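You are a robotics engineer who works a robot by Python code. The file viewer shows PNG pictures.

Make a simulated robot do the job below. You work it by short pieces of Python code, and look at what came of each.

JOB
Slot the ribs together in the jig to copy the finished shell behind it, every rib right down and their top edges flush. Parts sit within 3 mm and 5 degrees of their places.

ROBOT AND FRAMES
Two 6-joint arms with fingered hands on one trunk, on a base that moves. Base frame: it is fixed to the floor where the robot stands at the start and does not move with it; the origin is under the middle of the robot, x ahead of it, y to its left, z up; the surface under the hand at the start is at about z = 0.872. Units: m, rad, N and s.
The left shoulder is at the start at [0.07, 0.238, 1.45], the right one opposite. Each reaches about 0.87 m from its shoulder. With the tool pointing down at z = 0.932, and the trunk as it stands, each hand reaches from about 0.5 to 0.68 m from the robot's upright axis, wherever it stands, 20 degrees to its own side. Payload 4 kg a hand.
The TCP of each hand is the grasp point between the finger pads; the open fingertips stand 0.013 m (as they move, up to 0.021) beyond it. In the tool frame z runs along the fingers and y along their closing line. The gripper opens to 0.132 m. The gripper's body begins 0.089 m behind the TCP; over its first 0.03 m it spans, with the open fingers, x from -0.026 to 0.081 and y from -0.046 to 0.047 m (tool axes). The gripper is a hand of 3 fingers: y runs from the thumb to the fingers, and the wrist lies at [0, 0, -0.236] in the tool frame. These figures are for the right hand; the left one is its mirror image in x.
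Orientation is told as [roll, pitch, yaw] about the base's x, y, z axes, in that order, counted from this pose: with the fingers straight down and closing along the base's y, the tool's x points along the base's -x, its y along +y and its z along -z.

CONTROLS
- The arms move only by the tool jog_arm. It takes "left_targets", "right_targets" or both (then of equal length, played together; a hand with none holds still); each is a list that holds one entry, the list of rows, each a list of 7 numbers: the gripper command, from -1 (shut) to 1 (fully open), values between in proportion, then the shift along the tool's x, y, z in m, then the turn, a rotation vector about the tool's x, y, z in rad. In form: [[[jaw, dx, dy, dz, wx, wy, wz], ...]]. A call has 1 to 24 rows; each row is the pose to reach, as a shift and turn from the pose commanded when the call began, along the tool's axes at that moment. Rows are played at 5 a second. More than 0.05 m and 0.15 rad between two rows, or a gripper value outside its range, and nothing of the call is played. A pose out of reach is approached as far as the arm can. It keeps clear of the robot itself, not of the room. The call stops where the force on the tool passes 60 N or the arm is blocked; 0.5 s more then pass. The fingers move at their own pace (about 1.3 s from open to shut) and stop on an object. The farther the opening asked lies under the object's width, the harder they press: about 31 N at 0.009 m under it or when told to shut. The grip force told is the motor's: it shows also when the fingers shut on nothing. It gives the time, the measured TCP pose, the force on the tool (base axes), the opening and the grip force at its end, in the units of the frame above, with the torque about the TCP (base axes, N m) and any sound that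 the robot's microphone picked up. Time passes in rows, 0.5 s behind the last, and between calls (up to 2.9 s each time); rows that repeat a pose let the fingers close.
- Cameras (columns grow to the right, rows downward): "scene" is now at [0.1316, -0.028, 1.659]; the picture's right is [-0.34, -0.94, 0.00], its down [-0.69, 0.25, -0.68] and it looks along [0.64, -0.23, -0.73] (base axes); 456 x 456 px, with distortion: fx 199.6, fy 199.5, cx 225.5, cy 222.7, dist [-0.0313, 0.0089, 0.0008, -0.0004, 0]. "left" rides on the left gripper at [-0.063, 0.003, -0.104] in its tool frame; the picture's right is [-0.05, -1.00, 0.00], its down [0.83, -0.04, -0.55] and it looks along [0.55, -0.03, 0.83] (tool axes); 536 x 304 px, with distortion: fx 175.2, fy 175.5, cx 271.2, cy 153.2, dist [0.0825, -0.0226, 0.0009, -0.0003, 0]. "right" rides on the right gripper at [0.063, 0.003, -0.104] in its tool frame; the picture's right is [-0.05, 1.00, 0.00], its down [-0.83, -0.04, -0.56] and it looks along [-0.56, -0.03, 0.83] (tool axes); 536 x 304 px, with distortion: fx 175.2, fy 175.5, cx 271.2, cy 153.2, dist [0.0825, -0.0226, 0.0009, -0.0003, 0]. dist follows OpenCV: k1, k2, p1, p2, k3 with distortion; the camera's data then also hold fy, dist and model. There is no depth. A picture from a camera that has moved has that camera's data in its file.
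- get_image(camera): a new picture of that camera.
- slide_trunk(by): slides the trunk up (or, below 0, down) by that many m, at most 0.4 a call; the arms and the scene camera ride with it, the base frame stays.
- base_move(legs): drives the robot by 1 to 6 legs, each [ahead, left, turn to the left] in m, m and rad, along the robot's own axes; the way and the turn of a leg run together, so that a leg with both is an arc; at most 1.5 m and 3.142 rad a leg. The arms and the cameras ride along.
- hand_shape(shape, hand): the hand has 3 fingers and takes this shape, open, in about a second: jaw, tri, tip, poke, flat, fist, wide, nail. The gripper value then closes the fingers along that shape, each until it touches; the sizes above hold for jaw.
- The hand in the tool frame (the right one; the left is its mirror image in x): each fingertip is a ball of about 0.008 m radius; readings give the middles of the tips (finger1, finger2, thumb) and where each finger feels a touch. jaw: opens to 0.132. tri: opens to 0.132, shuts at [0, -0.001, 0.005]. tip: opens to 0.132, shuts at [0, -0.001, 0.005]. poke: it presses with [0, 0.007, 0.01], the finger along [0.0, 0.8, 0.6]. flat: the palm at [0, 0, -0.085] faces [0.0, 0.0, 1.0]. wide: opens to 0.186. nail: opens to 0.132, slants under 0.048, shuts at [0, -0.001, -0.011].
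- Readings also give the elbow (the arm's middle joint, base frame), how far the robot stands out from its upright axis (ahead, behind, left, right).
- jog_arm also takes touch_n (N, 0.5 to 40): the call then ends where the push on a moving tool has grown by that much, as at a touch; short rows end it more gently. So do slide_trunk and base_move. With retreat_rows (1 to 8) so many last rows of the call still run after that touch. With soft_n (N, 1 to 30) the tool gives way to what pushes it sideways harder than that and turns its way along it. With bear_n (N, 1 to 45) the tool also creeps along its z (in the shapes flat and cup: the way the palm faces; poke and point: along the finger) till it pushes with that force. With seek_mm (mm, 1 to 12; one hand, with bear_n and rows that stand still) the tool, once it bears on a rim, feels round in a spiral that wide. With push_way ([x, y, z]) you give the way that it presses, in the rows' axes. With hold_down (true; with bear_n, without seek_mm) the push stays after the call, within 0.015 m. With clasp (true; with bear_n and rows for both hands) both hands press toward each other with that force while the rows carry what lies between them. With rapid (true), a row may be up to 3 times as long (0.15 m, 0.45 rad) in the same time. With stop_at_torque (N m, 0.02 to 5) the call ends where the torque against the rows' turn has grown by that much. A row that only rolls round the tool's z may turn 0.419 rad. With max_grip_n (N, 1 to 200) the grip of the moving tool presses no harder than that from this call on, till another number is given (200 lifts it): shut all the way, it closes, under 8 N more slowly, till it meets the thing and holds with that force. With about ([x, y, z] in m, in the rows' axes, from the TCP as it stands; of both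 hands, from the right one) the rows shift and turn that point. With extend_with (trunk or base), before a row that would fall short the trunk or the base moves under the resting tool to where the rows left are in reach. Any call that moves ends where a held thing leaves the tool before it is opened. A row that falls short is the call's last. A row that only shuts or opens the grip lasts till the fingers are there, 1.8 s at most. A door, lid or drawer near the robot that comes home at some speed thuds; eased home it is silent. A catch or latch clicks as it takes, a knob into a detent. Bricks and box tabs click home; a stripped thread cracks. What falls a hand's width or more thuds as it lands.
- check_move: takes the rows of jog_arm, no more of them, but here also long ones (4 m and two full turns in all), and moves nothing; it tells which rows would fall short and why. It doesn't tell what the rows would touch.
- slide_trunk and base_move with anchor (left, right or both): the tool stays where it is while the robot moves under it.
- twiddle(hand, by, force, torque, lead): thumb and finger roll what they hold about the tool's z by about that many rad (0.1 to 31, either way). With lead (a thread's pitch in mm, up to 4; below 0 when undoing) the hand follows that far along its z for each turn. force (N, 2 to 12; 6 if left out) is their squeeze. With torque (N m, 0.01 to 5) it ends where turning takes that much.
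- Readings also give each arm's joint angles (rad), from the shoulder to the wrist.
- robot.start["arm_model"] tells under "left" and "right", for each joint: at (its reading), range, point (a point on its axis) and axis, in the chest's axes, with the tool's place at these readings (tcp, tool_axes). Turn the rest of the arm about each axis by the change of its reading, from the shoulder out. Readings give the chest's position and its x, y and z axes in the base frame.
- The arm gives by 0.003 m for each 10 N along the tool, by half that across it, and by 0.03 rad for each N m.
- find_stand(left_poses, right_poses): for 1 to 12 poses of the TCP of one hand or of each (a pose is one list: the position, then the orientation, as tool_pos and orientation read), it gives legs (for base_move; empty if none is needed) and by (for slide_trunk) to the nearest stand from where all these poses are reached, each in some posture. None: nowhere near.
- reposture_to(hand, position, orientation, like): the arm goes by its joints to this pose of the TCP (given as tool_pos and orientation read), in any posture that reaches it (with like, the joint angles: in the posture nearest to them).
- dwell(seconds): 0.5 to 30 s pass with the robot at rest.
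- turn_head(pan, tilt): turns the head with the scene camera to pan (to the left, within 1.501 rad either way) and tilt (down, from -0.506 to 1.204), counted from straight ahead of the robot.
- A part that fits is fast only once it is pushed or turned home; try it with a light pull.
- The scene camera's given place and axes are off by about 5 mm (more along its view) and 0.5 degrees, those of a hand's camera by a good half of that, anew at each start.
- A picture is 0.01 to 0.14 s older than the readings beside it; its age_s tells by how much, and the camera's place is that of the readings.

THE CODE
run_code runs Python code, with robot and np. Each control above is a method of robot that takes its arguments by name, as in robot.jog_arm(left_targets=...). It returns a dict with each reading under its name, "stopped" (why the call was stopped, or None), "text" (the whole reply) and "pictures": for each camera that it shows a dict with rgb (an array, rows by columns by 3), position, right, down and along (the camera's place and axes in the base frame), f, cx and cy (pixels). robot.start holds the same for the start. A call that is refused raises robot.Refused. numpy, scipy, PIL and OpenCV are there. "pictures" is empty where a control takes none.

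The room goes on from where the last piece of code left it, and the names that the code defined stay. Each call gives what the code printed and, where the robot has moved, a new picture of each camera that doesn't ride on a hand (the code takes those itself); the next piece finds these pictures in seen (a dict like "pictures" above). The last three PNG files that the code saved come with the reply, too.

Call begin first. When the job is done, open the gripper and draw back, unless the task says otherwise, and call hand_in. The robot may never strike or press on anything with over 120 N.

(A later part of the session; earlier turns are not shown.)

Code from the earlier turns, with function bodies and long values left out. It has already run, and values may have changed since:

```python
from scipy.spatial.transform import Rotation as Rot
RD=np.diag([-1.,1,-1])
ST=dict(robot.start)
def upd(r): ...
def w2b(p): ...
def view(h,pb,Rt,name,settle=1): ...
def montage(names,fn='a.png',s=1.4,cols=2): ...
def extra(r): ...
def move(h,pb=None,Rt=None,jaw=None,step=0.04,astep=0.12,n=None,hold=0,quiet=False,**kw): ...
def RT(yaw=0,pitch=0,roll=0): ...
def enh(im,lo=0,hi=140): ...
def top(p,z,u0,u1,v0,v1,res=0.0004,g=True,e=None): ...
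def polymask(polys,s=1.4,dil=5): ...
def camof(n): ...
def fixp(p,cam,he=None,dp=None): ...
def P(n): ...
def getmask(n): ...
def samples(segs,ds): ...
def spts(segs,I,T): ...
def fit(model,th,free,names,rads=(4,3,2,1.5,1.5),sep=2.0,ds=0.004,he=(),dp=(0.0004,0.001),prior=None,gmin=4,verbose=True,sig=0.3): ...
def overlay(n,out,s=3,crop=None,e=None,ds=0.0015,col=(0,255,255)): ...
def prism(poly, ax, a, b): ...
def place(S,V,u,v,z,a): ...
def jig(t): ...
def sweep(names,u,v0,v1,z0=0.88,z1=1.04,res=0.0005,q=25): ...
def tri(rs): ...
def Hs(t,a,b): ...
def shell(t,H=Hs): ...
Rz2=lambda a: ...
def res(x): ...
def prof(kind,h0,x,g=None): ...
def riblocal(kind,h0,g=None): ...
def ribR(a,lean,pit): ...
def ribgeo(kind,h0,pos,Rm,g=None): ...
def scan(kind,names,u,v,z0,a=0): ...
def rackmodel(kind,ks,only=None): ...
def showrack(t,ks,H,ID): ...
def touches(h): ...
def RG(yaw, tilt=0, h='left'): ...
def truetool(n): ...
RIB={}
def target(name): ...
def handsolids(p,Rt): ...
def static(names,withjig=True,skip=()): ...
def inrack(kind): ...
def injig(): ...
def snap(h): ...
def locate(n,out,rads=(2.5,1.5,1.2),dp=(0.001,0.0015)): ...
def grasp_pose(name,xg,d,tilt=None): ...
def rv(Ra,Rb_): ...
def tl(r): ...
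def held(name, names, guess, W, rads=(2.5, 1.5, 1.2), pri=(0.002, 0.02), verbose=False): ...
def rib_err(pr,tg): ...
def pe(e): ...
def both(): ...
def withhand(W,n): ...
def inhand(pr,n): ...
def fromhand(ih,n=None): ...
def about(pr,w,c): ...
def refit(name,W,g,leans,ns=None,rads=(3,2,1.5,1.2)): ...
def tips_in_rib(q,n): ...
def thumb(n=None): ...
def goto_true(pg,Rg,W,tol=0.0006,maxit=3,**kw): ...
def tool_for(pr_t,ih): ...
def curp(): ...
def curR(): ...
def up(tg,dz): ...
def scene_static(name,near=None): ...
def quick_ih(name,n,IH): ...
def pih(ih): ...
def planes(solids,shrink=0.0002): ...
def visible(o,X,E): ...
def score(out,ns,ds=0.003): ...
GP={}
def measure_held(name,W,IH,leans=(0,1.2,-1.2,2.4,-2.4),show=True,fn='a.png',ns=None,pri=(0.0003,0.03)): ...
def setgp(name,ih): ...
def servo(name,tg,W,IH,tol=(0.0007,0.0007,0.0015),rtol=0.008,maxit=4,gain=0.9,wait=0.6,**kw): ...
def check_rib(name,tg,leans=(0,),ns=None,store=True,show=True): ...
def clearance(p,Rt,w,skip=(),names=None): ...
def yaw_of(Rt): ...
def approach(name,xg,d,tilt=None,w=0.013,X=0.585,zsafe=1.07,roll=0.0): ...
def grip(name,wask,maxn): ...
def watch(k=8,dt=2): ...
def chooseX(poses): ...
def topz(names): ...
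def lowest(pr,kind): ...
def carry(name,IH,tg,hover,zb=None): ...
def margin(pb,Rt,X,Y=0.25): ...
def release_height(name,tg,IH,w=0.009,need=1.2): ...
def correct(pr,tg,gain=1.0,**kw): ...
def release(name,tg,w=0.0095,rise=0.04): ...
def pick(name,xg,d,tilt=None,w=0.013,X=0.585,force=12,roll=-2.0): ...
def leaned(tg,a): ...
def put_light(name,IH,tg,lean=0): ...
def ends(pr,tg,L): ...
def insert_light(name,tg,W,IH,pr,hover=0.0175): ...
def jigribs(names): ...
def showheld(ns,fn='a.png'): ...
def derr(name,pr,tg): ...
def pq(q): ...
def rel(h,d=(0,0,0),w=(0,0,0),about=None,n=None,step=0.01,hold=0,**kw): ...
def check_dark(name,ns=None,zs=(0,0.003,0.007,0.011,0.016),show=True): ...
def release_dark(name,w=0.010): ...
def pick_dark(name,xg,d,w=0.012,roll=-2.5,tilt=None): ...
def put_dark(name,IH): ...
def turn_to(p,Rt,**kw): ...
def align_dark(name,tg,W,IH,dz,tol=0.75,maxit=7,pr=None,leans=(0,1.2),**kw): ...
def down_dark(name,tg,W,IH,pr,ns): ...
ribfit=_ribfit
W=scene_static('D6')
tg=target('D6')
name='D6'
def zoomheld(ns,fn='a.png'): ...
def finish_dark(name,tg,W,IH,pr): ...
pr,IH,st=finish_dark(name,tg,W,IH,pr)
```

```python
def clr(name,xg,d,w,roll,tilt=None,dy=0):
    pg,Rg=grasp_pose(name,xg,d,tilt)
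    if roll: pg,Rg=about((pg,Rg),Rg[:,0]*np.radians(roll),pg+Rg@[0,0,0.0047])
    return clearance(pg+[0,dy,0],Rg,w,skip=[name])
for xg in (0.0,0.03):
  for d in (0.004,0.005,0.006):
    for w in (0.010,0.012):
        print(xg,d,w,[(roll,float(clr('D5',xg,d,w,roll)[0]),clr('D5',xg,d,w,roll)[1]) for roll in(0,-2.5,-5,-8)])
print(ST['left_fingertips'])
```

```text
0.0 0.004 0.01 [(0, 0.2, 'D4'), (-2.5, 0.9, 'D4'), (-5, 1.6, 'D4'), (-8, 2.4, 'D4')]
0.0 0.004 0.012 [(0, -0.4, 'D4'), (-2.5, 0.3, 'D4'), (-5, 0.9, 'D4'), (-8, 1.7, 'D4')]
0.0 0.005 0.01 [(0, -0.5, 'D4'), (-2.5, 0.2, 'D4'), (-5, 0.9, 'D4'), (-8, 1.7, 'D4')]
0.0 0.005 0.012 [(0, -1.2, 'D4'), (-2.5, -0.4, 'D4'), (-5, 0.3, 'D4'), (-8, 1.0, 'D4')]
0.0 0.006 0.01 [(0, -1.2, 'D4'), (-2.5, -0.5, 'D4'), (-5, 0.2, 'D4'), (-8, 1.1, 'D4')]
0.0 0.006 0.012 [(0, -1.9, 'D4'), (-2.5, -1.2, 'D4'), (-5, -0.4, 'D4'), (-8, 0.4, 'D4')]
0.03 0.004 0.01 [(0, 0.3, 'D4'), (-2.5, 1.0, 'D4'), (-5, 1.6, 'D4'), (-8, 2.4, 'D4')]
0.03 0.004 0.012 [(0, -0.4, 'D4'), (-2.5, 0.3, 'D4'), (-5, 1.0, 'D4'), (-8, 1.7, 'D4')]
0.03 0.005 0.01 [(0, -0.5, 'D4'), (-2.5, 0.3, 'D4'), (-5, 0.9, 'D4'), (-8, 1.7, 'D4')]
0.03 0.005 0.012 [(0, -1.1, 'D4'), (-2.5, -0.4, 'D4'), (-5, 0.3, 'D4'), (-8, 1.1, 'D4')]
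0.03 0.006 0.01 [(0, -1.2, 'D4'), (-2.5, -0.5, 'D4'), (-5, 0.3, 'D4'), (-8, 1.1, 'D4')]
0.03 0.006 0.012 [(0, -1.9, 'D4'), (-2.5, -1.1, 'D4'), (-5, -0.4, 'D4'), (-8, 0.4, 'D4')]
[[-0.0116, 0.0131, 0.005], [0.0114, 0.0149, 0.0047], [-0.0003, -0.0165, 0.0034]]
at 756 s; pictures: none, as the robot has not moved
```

```python
def leanof(ih): return float(np.degrees(Rot.from_matrix(ih[1]@RD).as_rotvec()[0]))
def measure_held(name,W,IH,leans=(0,1.2,-1.2,2.4,-2.4),show=True,fn='a.png',ns=None,pri=(0.0003,0.03)):
    ns=ns or both(); r=RIB[name]; g=fromhand(IH,ns[0]); hs=handsolids(*truetool(ns[0]))[:7]
    fat=[v*[1,2.2,1]@g[1].T+g[0] for v in riblocal(r['kind'],r['h'])[1]]
    for n in ns: fit(lambda t:(W[0],W[1]+fat+(hs if camof(n)!='left' else [])),{},[],[n],rads=(2.5,1.3),sep=1.5,ds=0.006,dp=(0.001,0.0015),verbose=False)
    ptool,Rtool=truetool(ns[0]); g=fromhand(IH,ns[0]); c=ptool+Rtool@[0,0,0.0047]
    if name in GP: g=(g[0]+(ptool+Rtool@GP[name][0])-(g[0]+g[1]@GP[name][1]),g[1])
    occ=[v for v in W[1] if np.linalg.norm(v.mean(0)[:2]-g[0][:2])<0.33 and v[:,2].max()>0.89]
    l0=leanof(IH); leans=list(leans)
    if len(leans)>1 or l0<2.8: leans=[0]+[l0-a for a in (2.1,3.3,4.0,4.8) if abs(l0-a)>0.25]
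    res=[ribfit(name,ns,about(g,g[1][:,0]*np.radians(a),c),c,occ,pri=pri) for a in leans]
    ls=[leanof(inhand(x[0],ns[0])) for x in res]
    b=res[int(np.argmax([x[1]*(0.94 if l<2.7 else 1) for x,l in zip(res,ls)]))]; pr=b[0]; held.geo=(np.concatenate([W[0],b[2][0]]),W[1]+b[2][1][len(occ):])
    ih=inhand(pr,ns[0]); print(f"held {pih(ih)} scores",[(round(x[1]),round(l,1)) for x,l in zip(res,ls)])
    measure_held.ns=ns
    if show: showheld(ns,fn)
    return pr,ih,ns
name='D5'
for xg in (0,0.015,0.03):
    pg,Rg=grasp_pose(name,xg,0.005); pg,Rg=about((pg,Rg),Rg[:,0]*np.radians(-4.5),pg+Rg@[0,0,0.0047])
    ih=(Rg.T@(RIB[name]['pos']-pg),Rg.T@RIB[name]['R']); print(xg,pih(ih),release_height(name,target(name),ih,w=0.010,need=1.5))
IH=pick_dark(name,0.015,0.005,w=0.0103,roll=-4.5)
zoomheld(measure_held.ns,'b.png')
```

```text
0 pos [23.1 -7.5 93.1] rot [ 4.48 14.57  0.57] (0.013000000000000001, (np.float64(1.6), 'D6'))
0.015 pos [37.4 -7.5 93.5] rot [ 4.48 13.83  0.54] (0.018000000000000002, (np.float64(1.7), 'L4'))
0.03 pos [51.7 -7.5 94.1] rot [ 4.48 13.09  0.51] (0.013000000000000001, (np.float64(1.6), 'D6'))
X 0.6100000000000001 0.17
grasp [ 0.6586 -0.5134  0.9701] clear (np.float64(0.7), 'D4')
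base [ 0.0475 -0.7642 -0.0042] None
loc Lx342 n=1308 med=0.19 inl=0.91 true-read mm [-1.   0.5  0.5] mrad [-4.7  0.1  1.6]
   err [-0.7  1.9  0.2] [-0.35  0.1  -0.05]
loc Lx343 n=1224 med=0.19 inl=0.91 true-read mm [-0.2  0.3 -0.3] mrad [-2.1 -1.8  0.1]
   err [-0.1 -1.4  0. ] [ 0.29 -0.3  -0.07]
loc Lx344 n=1240 med=0.19 inl=0.90 true-read mm [-0.2  0.3 -0.3] mrad [-2.  -1.8  0.1]
l t=764 p=[ 0.6604 -0.514   0.9697] rpy=[  4.93 -13.52  -0.47] F=[ 0.1 -0.4 -0.1] T=[-0.    0.01  0.  ] w=0.0111 g=0.0 
['left_fingertips: [[-0.0125, 0.0132, 0.0043], [0.0116, 0.0129, 0.0049], [-0.0007, -0.0152, 0.0035]]']
loc Lx345 n=1067 med=0.20 inl=0.88 true-read mm [-1.5 -0.   0.1] mrad [-3.7 -1.2  1.1]
   err [ 0.3 -0.6 -0.3] [ 0.21  0.25 -0.07]
l t=766 p=[ 0.66   -0.5139  0.9697] rpy=[  4.93 -13.52  -0.47] F=[ 0.3 -0.7 -0.3] T=[ 0.01 -0.02  0.  ] w=0.0035 g=12.1 
['left_fingertips: [[-0.0115, 0.0089, 0.0052], [0.0118, 0.0094, 0.005], [-0.0004, -0.0095, 0.0044]]', 'left_touch: [[-0.0121, 0.0021, 0.0035], [0.0108, 0.0033, 0.0044], [-0.0001, -0.0036, 0.004]]']
loc Lx346 n=1062 med=0.19 inl=0.87 true-read mm [-1.3 -0.   0.1] mrad [-3.8 -1.3  1.2]
held pos [36.8 -7.3 93.6] rot [ 4.75 13.64  0.47] scores [(289, 4.8)]
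closed d=[ 0.19  0.12 -0.25] mm  rot=[-0.1   0.05 -0.03] deg GP [ 0.0147 -0.0002  0.0954] [[25.9, 8.7, -4.9], [3.2, 9.2, -4.6], [15.2, -9.7, -5.7]]
l t=768 p=[ 0.6587 -0.5145  0.9916] rpy=[  4.93 -13.52  -0.47] F=[-0.1 -0.4 -1.6] T=[ 0.01 -0.01 -0.03] w=0.0034 g=12.1 
held pos [36.9 -6.9 94.2] rot [ 4.51 13.66  0.39] scores [(337, 4.5), (335, 2.2), (337, 4.5), (338, 4.5)]
lifted d=[-0.2   1.33 21.55] mm  rot=[0.11 0.18 0.07] deg [[25.8, 8.6, -4.4], [3.1, 9.1, -4.1], [15.1, -9.8, -5.1]]
at 768 s; pictures: scene, a.png, b.png
```

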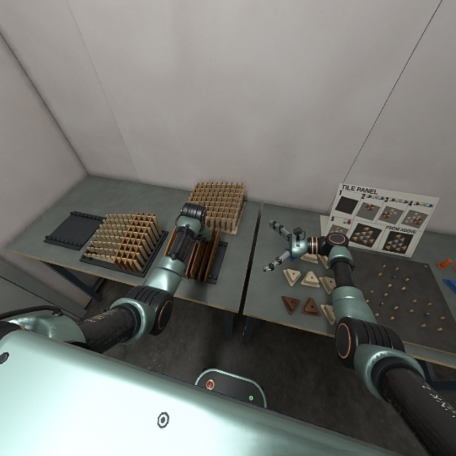

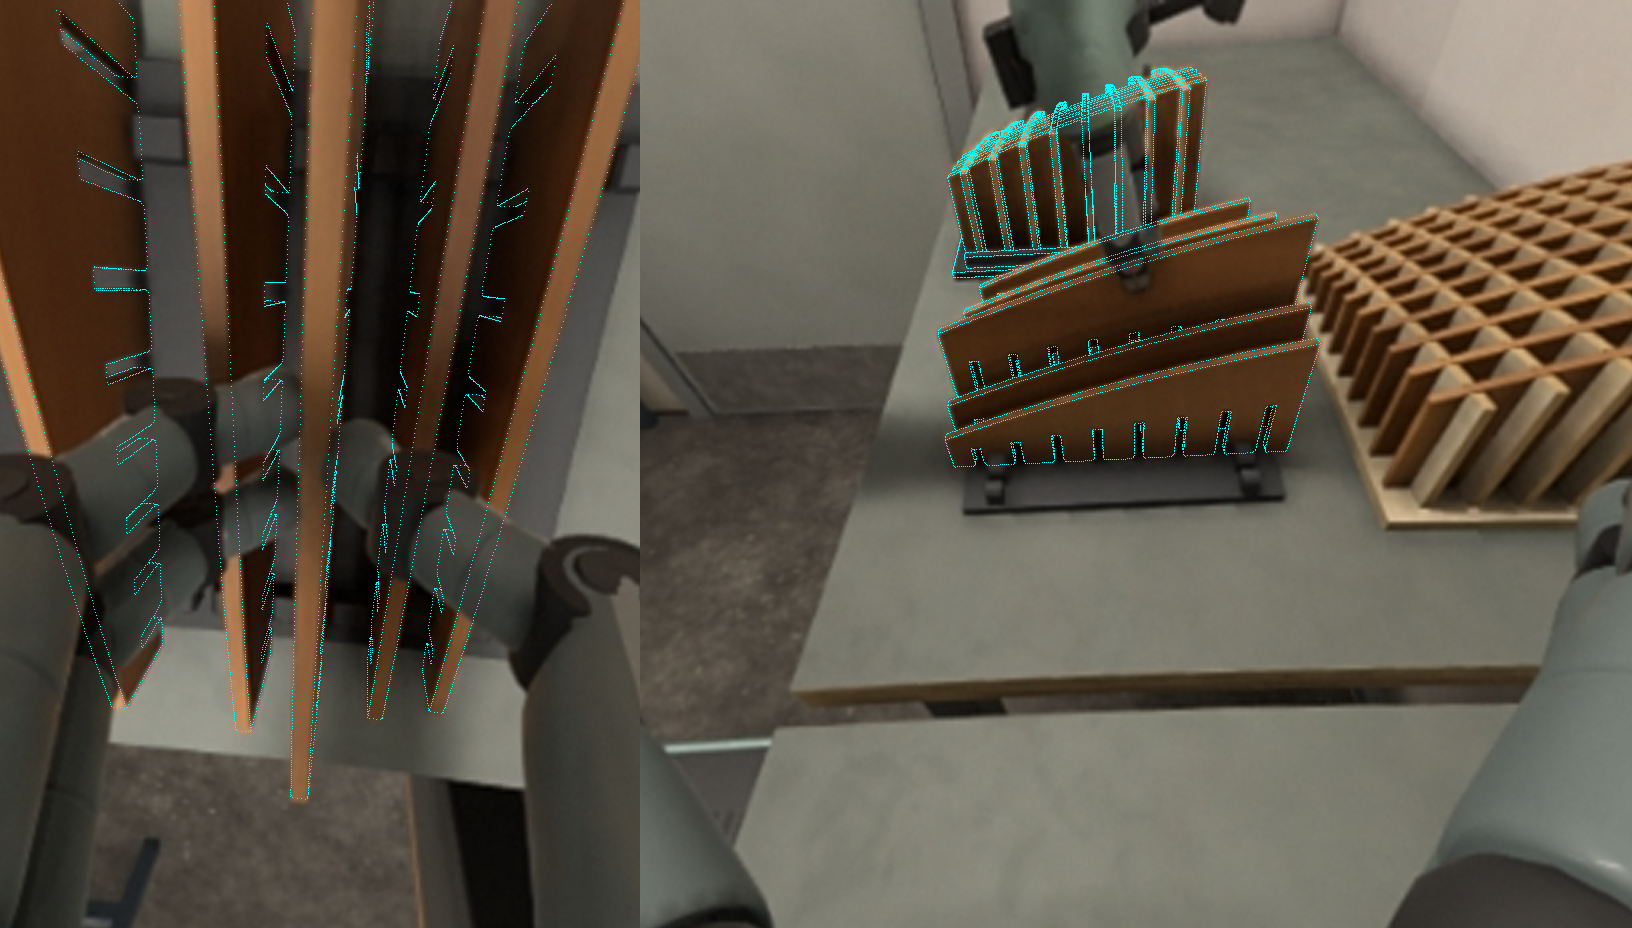

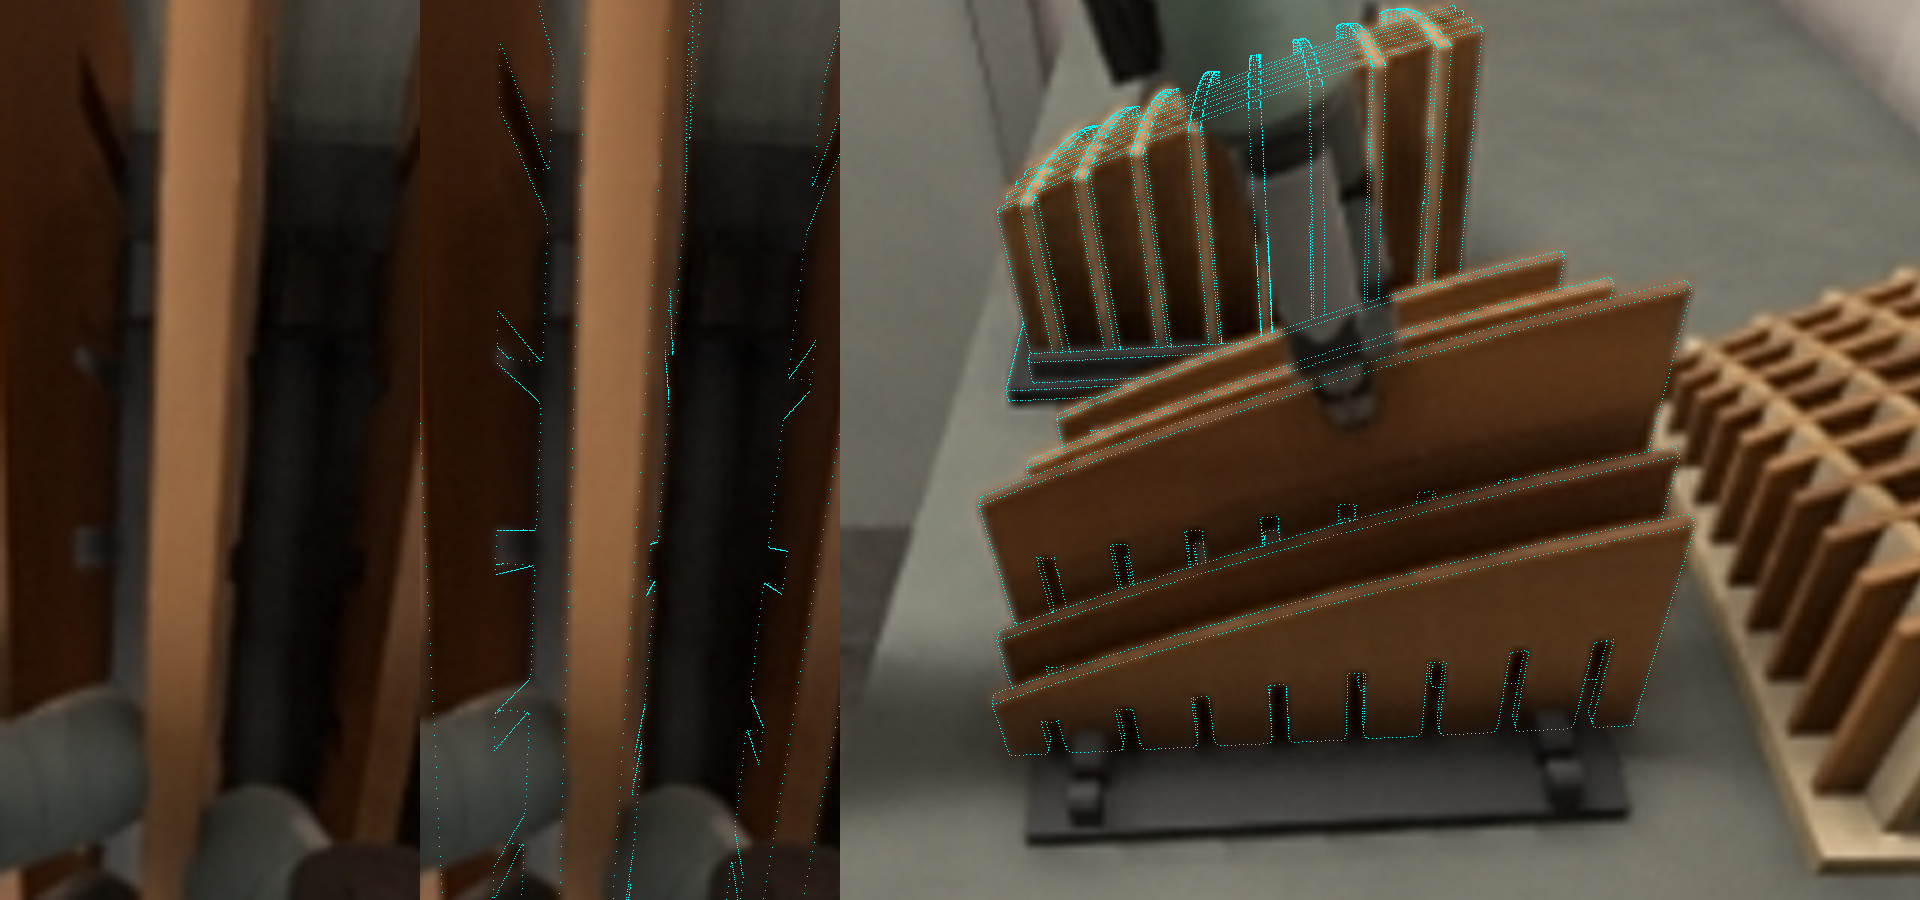

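```python
def put_dark(name,IH):
    global W,tg
    tg=target(name); carry(name,IH,tg,0.02); upd(robot.dwell(seconds=0.7)); W=scene_static(name)
    pr,IH,ns=measure_held(name,W,IH,leans=(0,1.2,-1.2),show=False); e=rib_err(pr,tg); print(tips_in_rib(pr,ns[0])); assert np.abs(e[0][:2]).max()<0.015 and np.abs(e[1]).max()<0.09,pe(e)
    return down_dark(name,tg,W,IH,pr,ns)
pr,IH,st=put_dark(name,IH); print(st)
```

```text
carry zb 1.031 z 1.131 X 0.6100000000000001 0.179 lift margin 0.181
base [ 0.0151 -0.3778 -0.0052] None
held pos [36.8 -6.6 93.8] rot [ 4.31 13.54  0.3 ] scores [(428, 4.3), (425, 3.9), (429, 4.3), (428, 4.3), (428, 4.3)]
[[26.0, 8.6, -4.9], [3.3, 9.2, -4.6], [15.3, -9.8, -5.5]]
    du -0.6 | dv foot B -0.1 F -0.4 mid B -0.3 F -0.5 | z B 158.2 F 158.5 [-0.9 -0.4 -1.1]
held pos [37.1 -6.6 93.9] rot [ 4.34 13.65  0.31] scores [(419, 4.3), (420, 4.3), (419, 4.3), (421, 4.3), (420, 4.3)]
    du -0.4 | dv foot B -0.3 F -0.6 mid B -0.5 F -0.7 | z B 135.7 F 136.5 [ 0.1  0.  -1.3]
held pos [37.  -6.6 93.9] rot [ 4.33 13.66  0.31] scores [(420, 4.4), (421, 4.3), (421, 4.3), (421, 4.4), (421, 4.4)]
    du 0.4 | dv foot B -0.6 F -0.8 mid B -0.4 F -0.7 | z B 130.0 F 128.9 [-0.6 -0.3 -1.1]
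held pos [37.  -7.8 93.5] rot [ 5.08 13.68 -0.12] scores [(316, 5.1)]
    du 0.0 | dv foot B -0.6 F -2.2 mid B 0.4 F -1.6 | z B 67.1 F 66.0 [-0.3 -0.5 -1.6]
held pos [37.3 -8.1 93.4] rot [ 5.27 13.87 -0.05] scores [(313, 5.3)]
    du -0.1 | dv foot B -0.5 F 0.1 mid B -0.1 F 0.4 | z B 66.3 F 66.9 [ 0.1 -0.2 -1. ]
release 0.0185 (np.float64(1.8), 'L4')
held pos [36.7 -8.1 93.7] rot [ 5.23 13.54 -0.02] scores [(190, 5.2)]
down du -0.0 | dv foot B -0.4 F 0.2 mid B -0.0 F 0.4 | z B 18.7 F 18.0 [-0.1 -0.4 -1.3]
ok
at 787 s; pictures: scene, a.png
```

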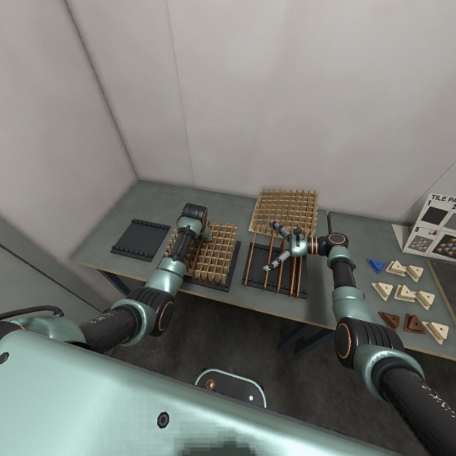

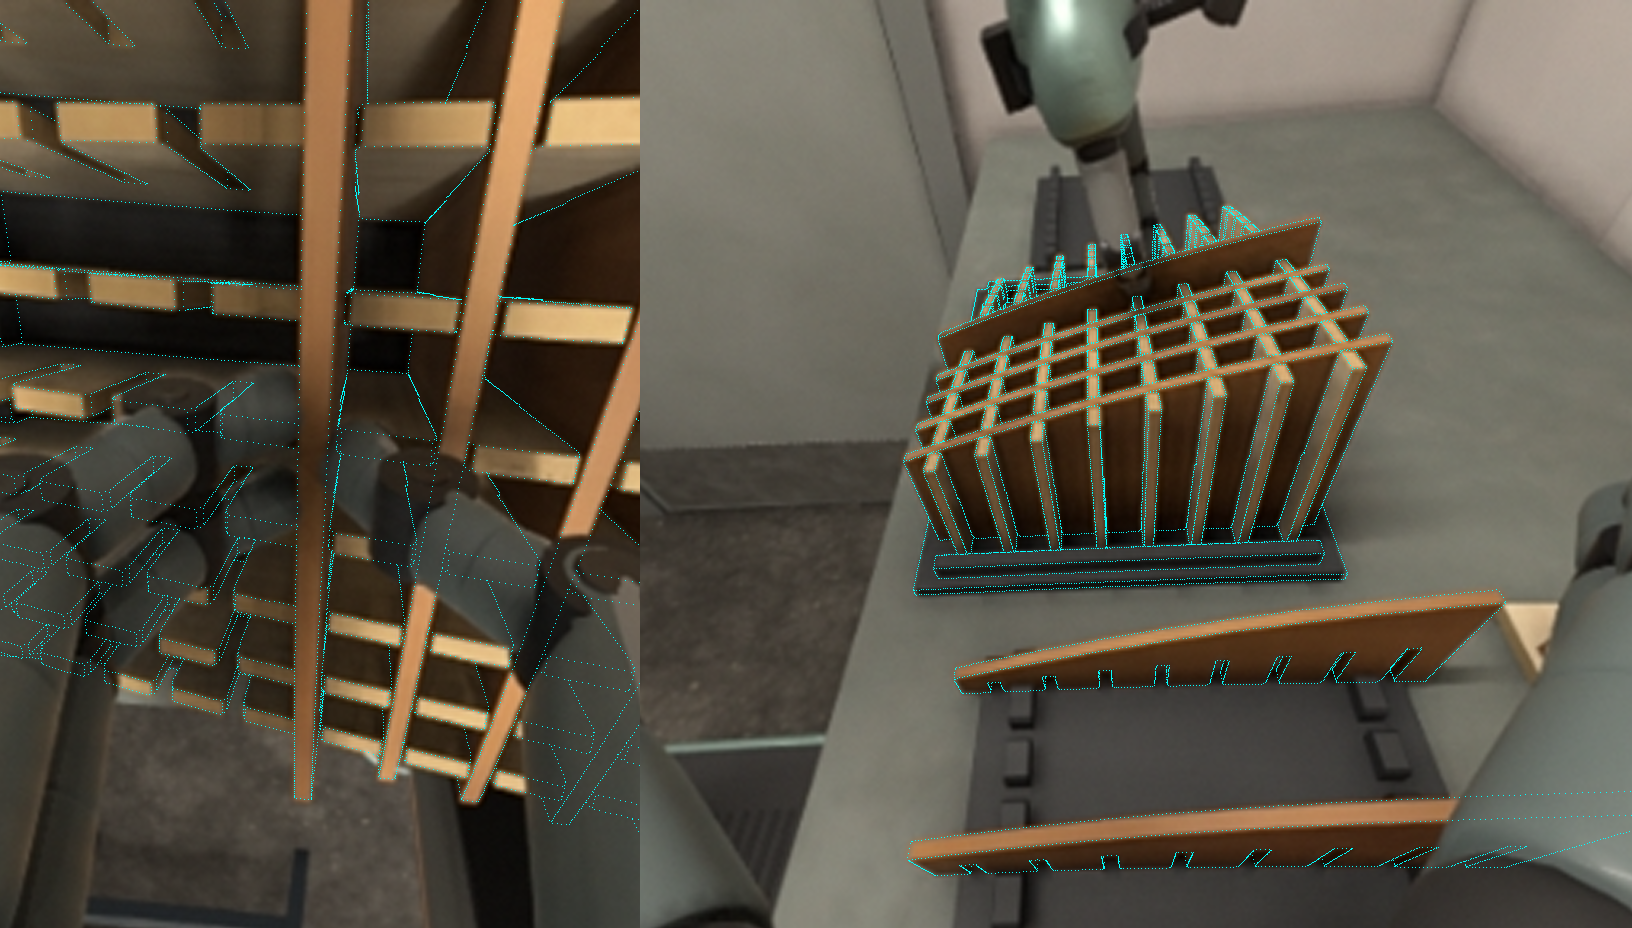

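```python
q=release_dark('D5')
for n_,xg in(('D4',0.0),('D4',0.03),('D3',0.03)):
    print(n_,xg,[(d,clr(n_,xg,d,0.012,-3.5)) for d in(0.005,0.006,0.007)])
```

```text
0.01 ['left_fingertips: [[-0.0123, 0.0135, 0.0048], [0.0119, 0.0112, 0.0047], [0.0004, -0.0127, 0.0044]]']
D5 placed du -0.1 | dv foot B 0.1 F 0.2 mid B 0.1 F 0.2 | z B -0.0 F 0.1 [(203, -0.1), (203, 0.1), (164, 4.5), (133, 11.2), (117, 15.4)]
D4 0.0 [(0.005, (np.float64(19.3), 'D3')), (0.006, (np.float64(18.8), 'D3')), (0.007, (np.float64(18.2), 'D3'))]
D4 0.03 [(0.005, (np.float64(19.4), 'D3')), (0.006, (np.float64(18.8), 'D3')), (0.007, (np.float64(18.2), 'D3'))]
D3 0.03 [(0.005, (np.float64(8.3), 'D4')), (0.006, (np.float64(7.7), 'D4')), (0.007, (np.float64(7.1), 'D4'))]
at 790 s; pictures: scene, a.png
```

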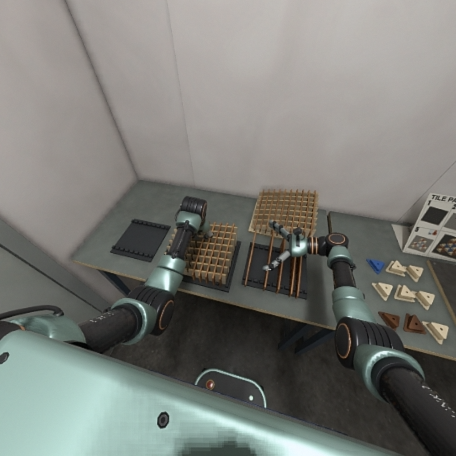

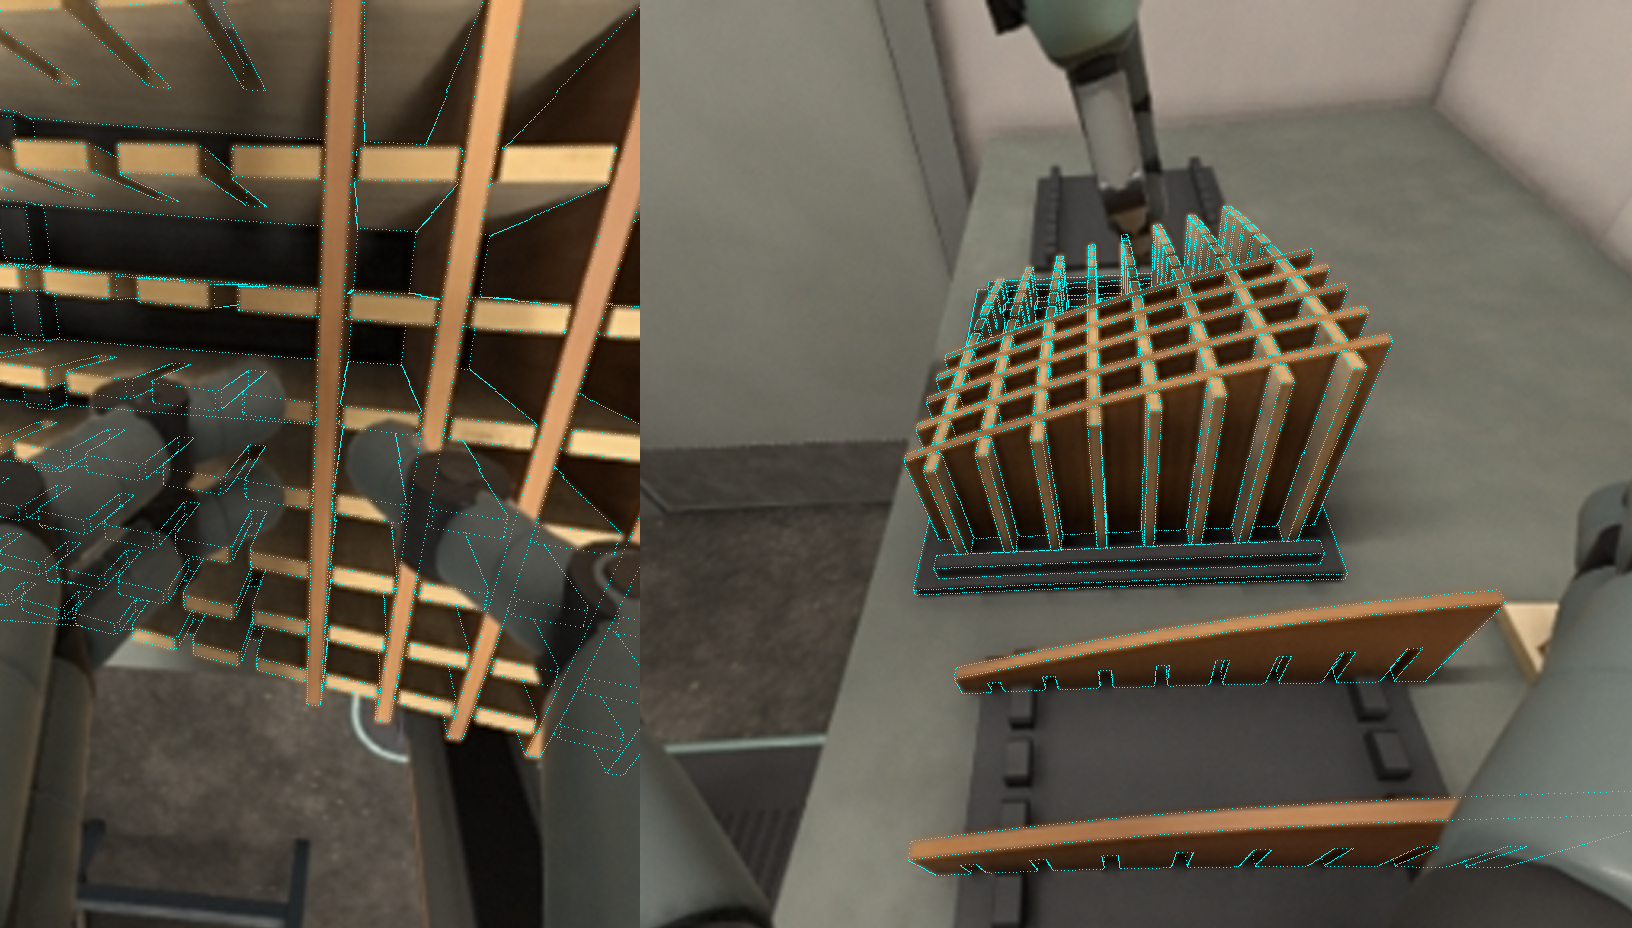

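```python
name='D4'; IH=pick_dark(name,0.0,0.006,w=0.012,roll=-4.0)
```

```text
X 0.6000000000000001 0.185
grasp [ 0.6437 -0.4861  0.9589] clear (np.float64(19.0), 'D3')
base [ 0.0502 -0.7355  0.0068] None
loc Lx364 n=1076 med=0.19 inl=0.90 true-read mm [-1.2  0.4 -0.1] mrad [-5.7  2.  -0.7]
   err [-0.1  0.3 -0.1] [-0.43  0.08  0.22]
loc Lx365 n=1008 med=0.20 inl=0.89 true-read mm [-1.3  0.3  0. ] mrad [-4.2  1.5  0.1]
   err [-0.1  0.1 -0. ] [0.1  0.22 0.21]
loc Lx366 n=1012 med=0.21 inl=0.88 true-read mm [-1.3  0.3 -0. ] mrad [-4.1  1.5  0.1]
l t=799 p=[ 0.6443 -0.4869  0.9586] rpy=[  4.58 -14.67  -0.7 ] F=[ 0.4  0.  -0.9] T=[-0.01 -0.01 -0.01] w=0.0121 g=0.0 
['left_fingertips: [[-0.0123, 0.0138, 0.005], [0.0116, 0.0139, 0.0048], [0.0003, -0.016, 0.0041]]']
loc Lx367 n=882 med=0.19 inl=0.89 true-read mm [-0.5  0.7  0.9] mrad [-6.  -0.9  0.4]
   err [ 0.1 -0.1  0.5] [ 0.22 -0.15 -0.29]
l t=800 p=[ 0.6445 -0.4867  0.9585] rpy=[  4.58 -14.67  -0.58] F=[ 0.1 -1.4  0. ] T=[ 0.   -0.05  0.  ] w=0.0061 g=12.2 
['left_fingertips: [[-0.012, 0.0098, 0.0047], [0.0123, 0.0097, 0.0042], [0.0003, -0.0089, 0.003]]', 'left_touch: [[-0.0124, 0.004, 0.0039], [0.0101, 0.0041, 0.004], [-0.0008, -0.001, 0.0032]]']
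loc Lx368 n=820 med=0.17 inl=0.90 true-read mm [-0.6  0.8  0.8] mrad [-6.2 -1.3 -1.3]
held pos [22.  -6.9 86.2] rot [ 5.38 14.98  0.24] scores [(292, 5.4)]
closed d=[-0.21 -0.13 -0.05] mm  rot=[-1.19  0.25 -0.17] deg GP [ 0.0001 -0.0009  0.0847] [[11.6, 8.8, -4.8], [-12.0, 8.8, -4.4], [-0.5, -9.9, -5.0]]
l t=802 p=[ 0.6449 -0.4864  0.9816] rpy=[  4.58 -14.67  -0.7 ] F=[-0.  -0.3 -0.9] T=[-0.01 -0.    0.01] w=0.006 g=11.8 
held pos [23.8 -7.4 85.4] rot [ 5.8  16.23  0.73] scores [(288, 5.8), (184, 1.5), (288, 5.8), (289, 5.8), (288, 5.8)]
lifted d=[-2.37 -0.94 22.43] mm  rot=[-1.55  1.6  -0.69] deg [[11.5, 8.8, -4.6], [-12.0, 8.7, -4.8], [-0.3, -9.9, -5.2]]
at 802 s; pictures: scene, a.png
```

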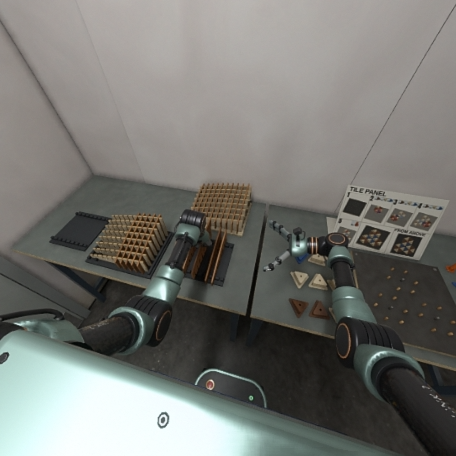

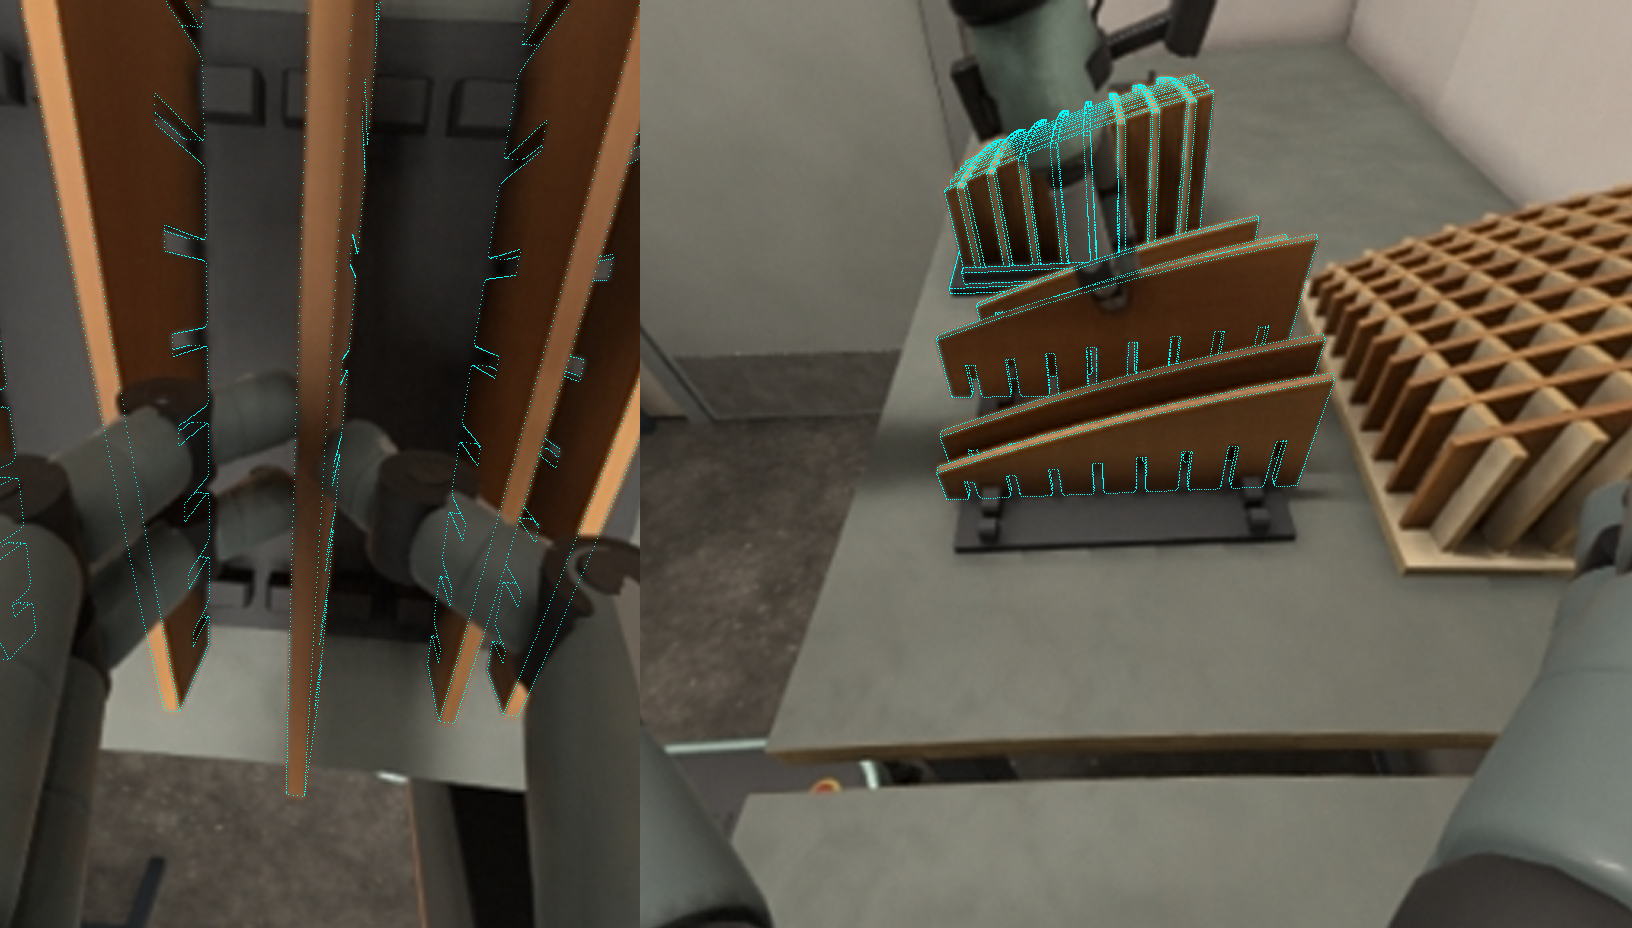

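```python
pr,IH,st=put_dark(name,IH); print(st)
if st=='ok': q=release_dark(name)
```

```text
carry zb 1.031 z 1.123 X 0.6000000000000001 0.192 lift margin 0.187
base [ 0.0187 -0.3505  0.0008] None
held pos [22.  -8.2 86.1] rot [ 6.41 14.84  1.62] scores [(442, 6.4), (442, 6.4), (303, 2.2), (442, 6.4), (442, 6.4)]
[[11.4, 9.1, -4.6], [-12.3, 8.3, -5.2], [-0.1, -9.9, -5.2]]
    du 1.8 | dv foot B -4.1 F 0.2 mid B -3.7 F 0.4 | z B 164.0 F 159.3 [-0.1 -0.2 -0.6]
held pos [22.1 -8.3 85.9] rot [ 6.49 14.84  1.64] scores [(423, 6.5), (423, 6.5), (423, 6.5), (423, 6.5), (423, 6.5)]
    du 0.4 | dv foot B -0.5 F 0.1 mid B -0.4 F 0.2 | z B 125.6 F 124.5 [ 0.1 -0.2 -0.6]
held pos [22.1 -8.4 85.8] rot [ 6.47 14.92  1.45] scores [(292, 6.5)]
    du 0.1 | dv foot B -0.3 F -0.4 mid B -0.2 F -0.4 | z B 62.3 F 61.6 [ 1.  -0.  -1.5]
release 0.0165 (np.float64(1.5), 'D5')
held pos [22.2 -6.3 86. ] rot [ 5.04 15.06  1.34] scores [(178, 5.0)]
down du 0.2 | dv foot B 1.9 F 0.6 mid B 0.6 F -0.0 | z B 17.5 F 16.8 [ 0.4  0.7 -0.1]
ok
0.0102 ['left_fingertips: [[-0.0118, 0.0128, 0.0053], [0.0123, 0.0125, 0.0045], [0.0007, -0.0145, 0.0042]]']
D4 placed du -0.4 | dv foot B 0.4 F 0.0 mid B 0.4 F 0.0 | z B -0.1 F -0.1 [(195, -0.3), (196, -0.1), (154, 4.4), (125, 10.5), (104, 14.8)]
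at 822 s; pictures: scene, a.png
```

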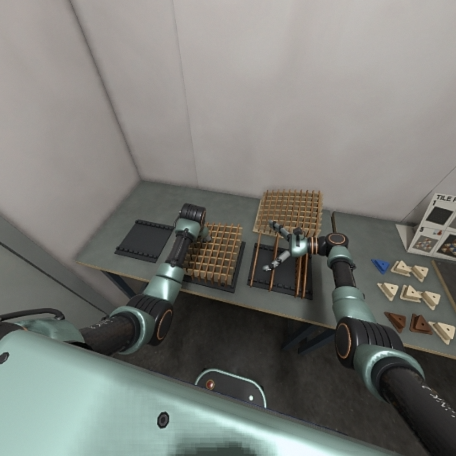

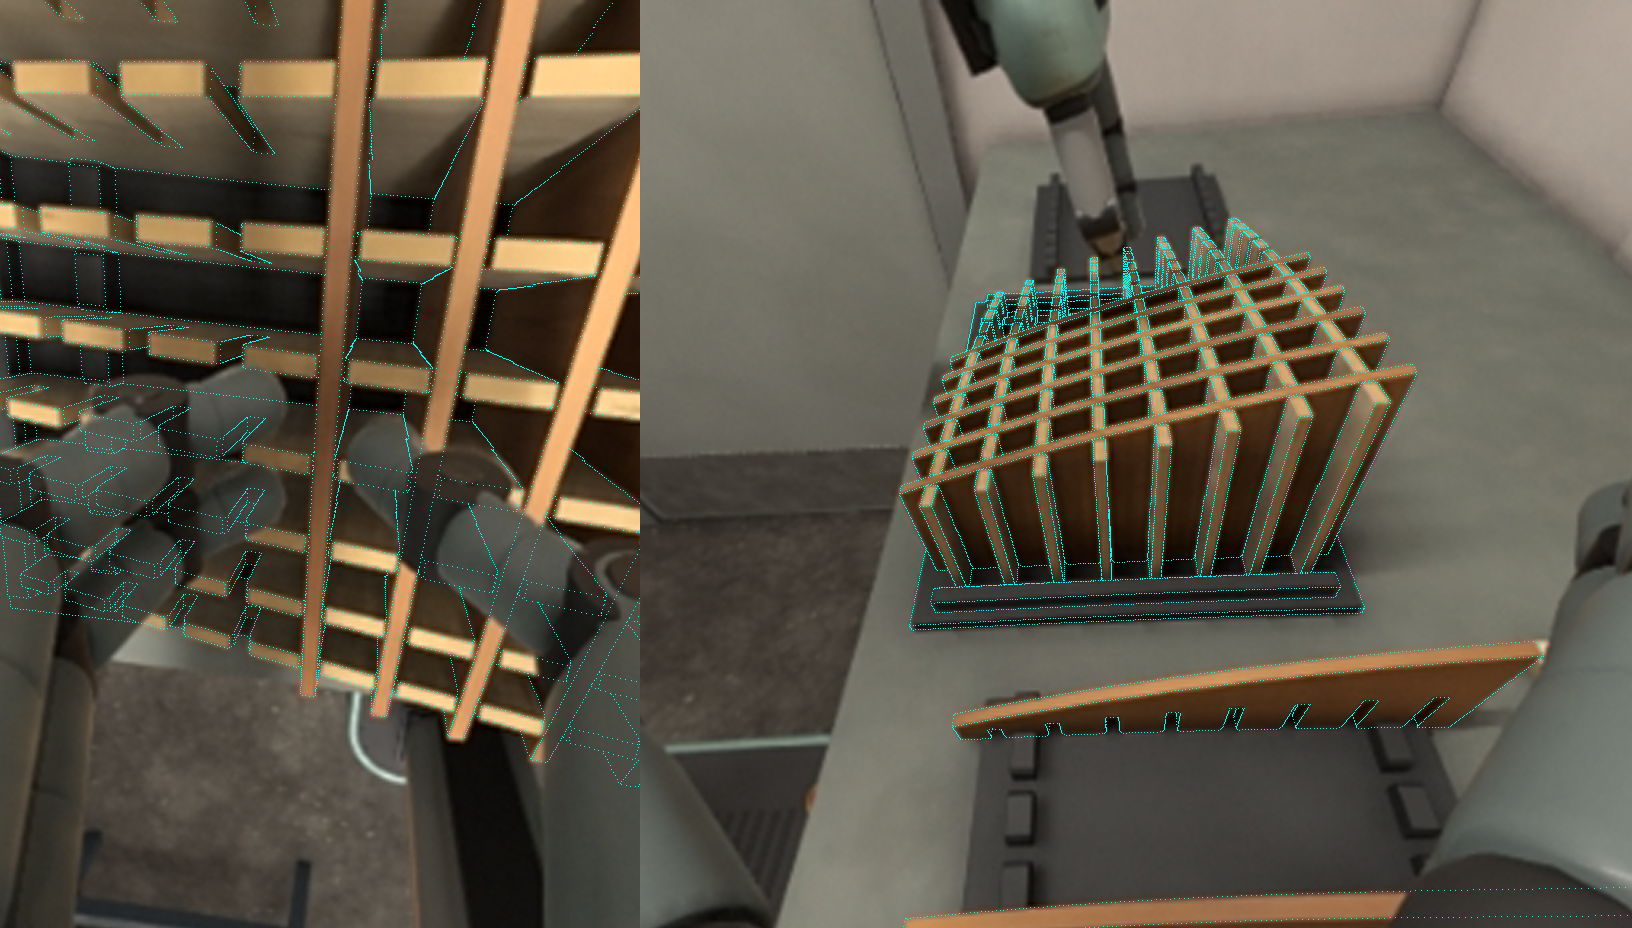

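```python
name='D3'; IH=pick_dark(name,0.03,0.0065,w=0.012,roll=-3.5)
```

```text
X 0.6000000000000001 0.171
grasp [ 0.674  -0.432   0.9592] clear (np.float64(49.6), 'D0')
base [ 0.0673 -0.6811 -0.0022] None
loc Lx382 n=903 med=0.20 inl=0.86 true-read mm [-1.   1.4 -0. ] mrad [-3.7  2.2 -0.3]
   err [-1.7 -1.   0.6] [-0.11 -0.01  0.03]
loc Lx383 n=994 med=0.20 inl=0.85 true-read mm [ 0.1  1.1 -0. ] mrad [-3.5  0.6 -1.1]
   err [-0.2  0.1  0.2] [-0.1   0.01 -0.01]
loc Lx384 n=996 med=0.20 inl=0.84 true-read mm [ 0.1  1.1 -0. ] mrad [-3.5  0.6 -1.1]
l t=831 p=[ 0.6757 -0.4334  0.9587] rpy=[  3.61 -13.12  -0.18] F=[-0.4 -1.1 -0.5] T=[0.02 0.01 0.03] w=0.0121 g=0.2 
['left_fingertips: [[-0.0116, 0.0131, 0.0046], [0.012, 0.0143, 0.0056], [0.0003, -0.0159, 0.0034]]']
loc Lx385 n=821 med=0.20 inl=0.85 true-read mm [-1.6  0.7 -0.2] mrad [-3.6  1.2 -0.9]
   err [ 0.1 -0.6 -0.7] [-0.1   0.05 -0.  ]
l t=833 p=[ 0.6759 -0.4333  0.9587] rpy=[  3.61 -13.24  -0.18] F=[ 0.2 -0.3  0. ] T=[-0.   -0.06  0.01] w=0.0043 g=11.5 
['left_fingertips: [[-0.0123, 0.0086, 0.0051], [0.0112, 0.0093, 0.0052], [-0.0001, -0.0095, 0.0032]]', 'left_touch: [[-0.0127, 0.0037, 0.0038], [0.0121, 0.0039, 0.0039], [0.0001, -0.0031, 0.0043]]']
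loc Lx386 n=816 med=0.22 inl=0.83 true-read mm [-1.5  0.6 -0.3] mrad [-3.3  3.  -0.8]
held pos [48.4 -4.4 79.1] rot [ 3.53 13.17  0.72] scores [(312, 3.5)]
closed d=[ 0.04 -0.36  0.07] mm  rot=[-0.06  0.14 -0.33] deg GP [0.0301 0.     0.0836] [[42.0, 8.7, -7.4], [19.1, 9.3, -7.5], [30.0, -9.5, -6.6]]
l t=835 p=[ 0.6748 -0.433   0.9818] rpy=[  3.61 -13.24  -0.18] F=[-0.3  0.4 -0.4] T=[ 0.01 -0.02 -0.02] w=0.0044 g=11.9 
held pos [47.9 -4.4 79.4] rot [ 3.76 12.8   1.25] scores [(344, 3.7), (342, 3.7), (344, 3.7), (345, 3.8)]
lifted d=[ 1.34  0.1  22.47] mm  rot=[-0.2  -0.31 -0.91] deg [[41.9, 8.8, -7.4], [19.0, 9.2, -7.3], [30.1, -9.5, -6.7]]
at 835 s; pictures: scene, a.png
```

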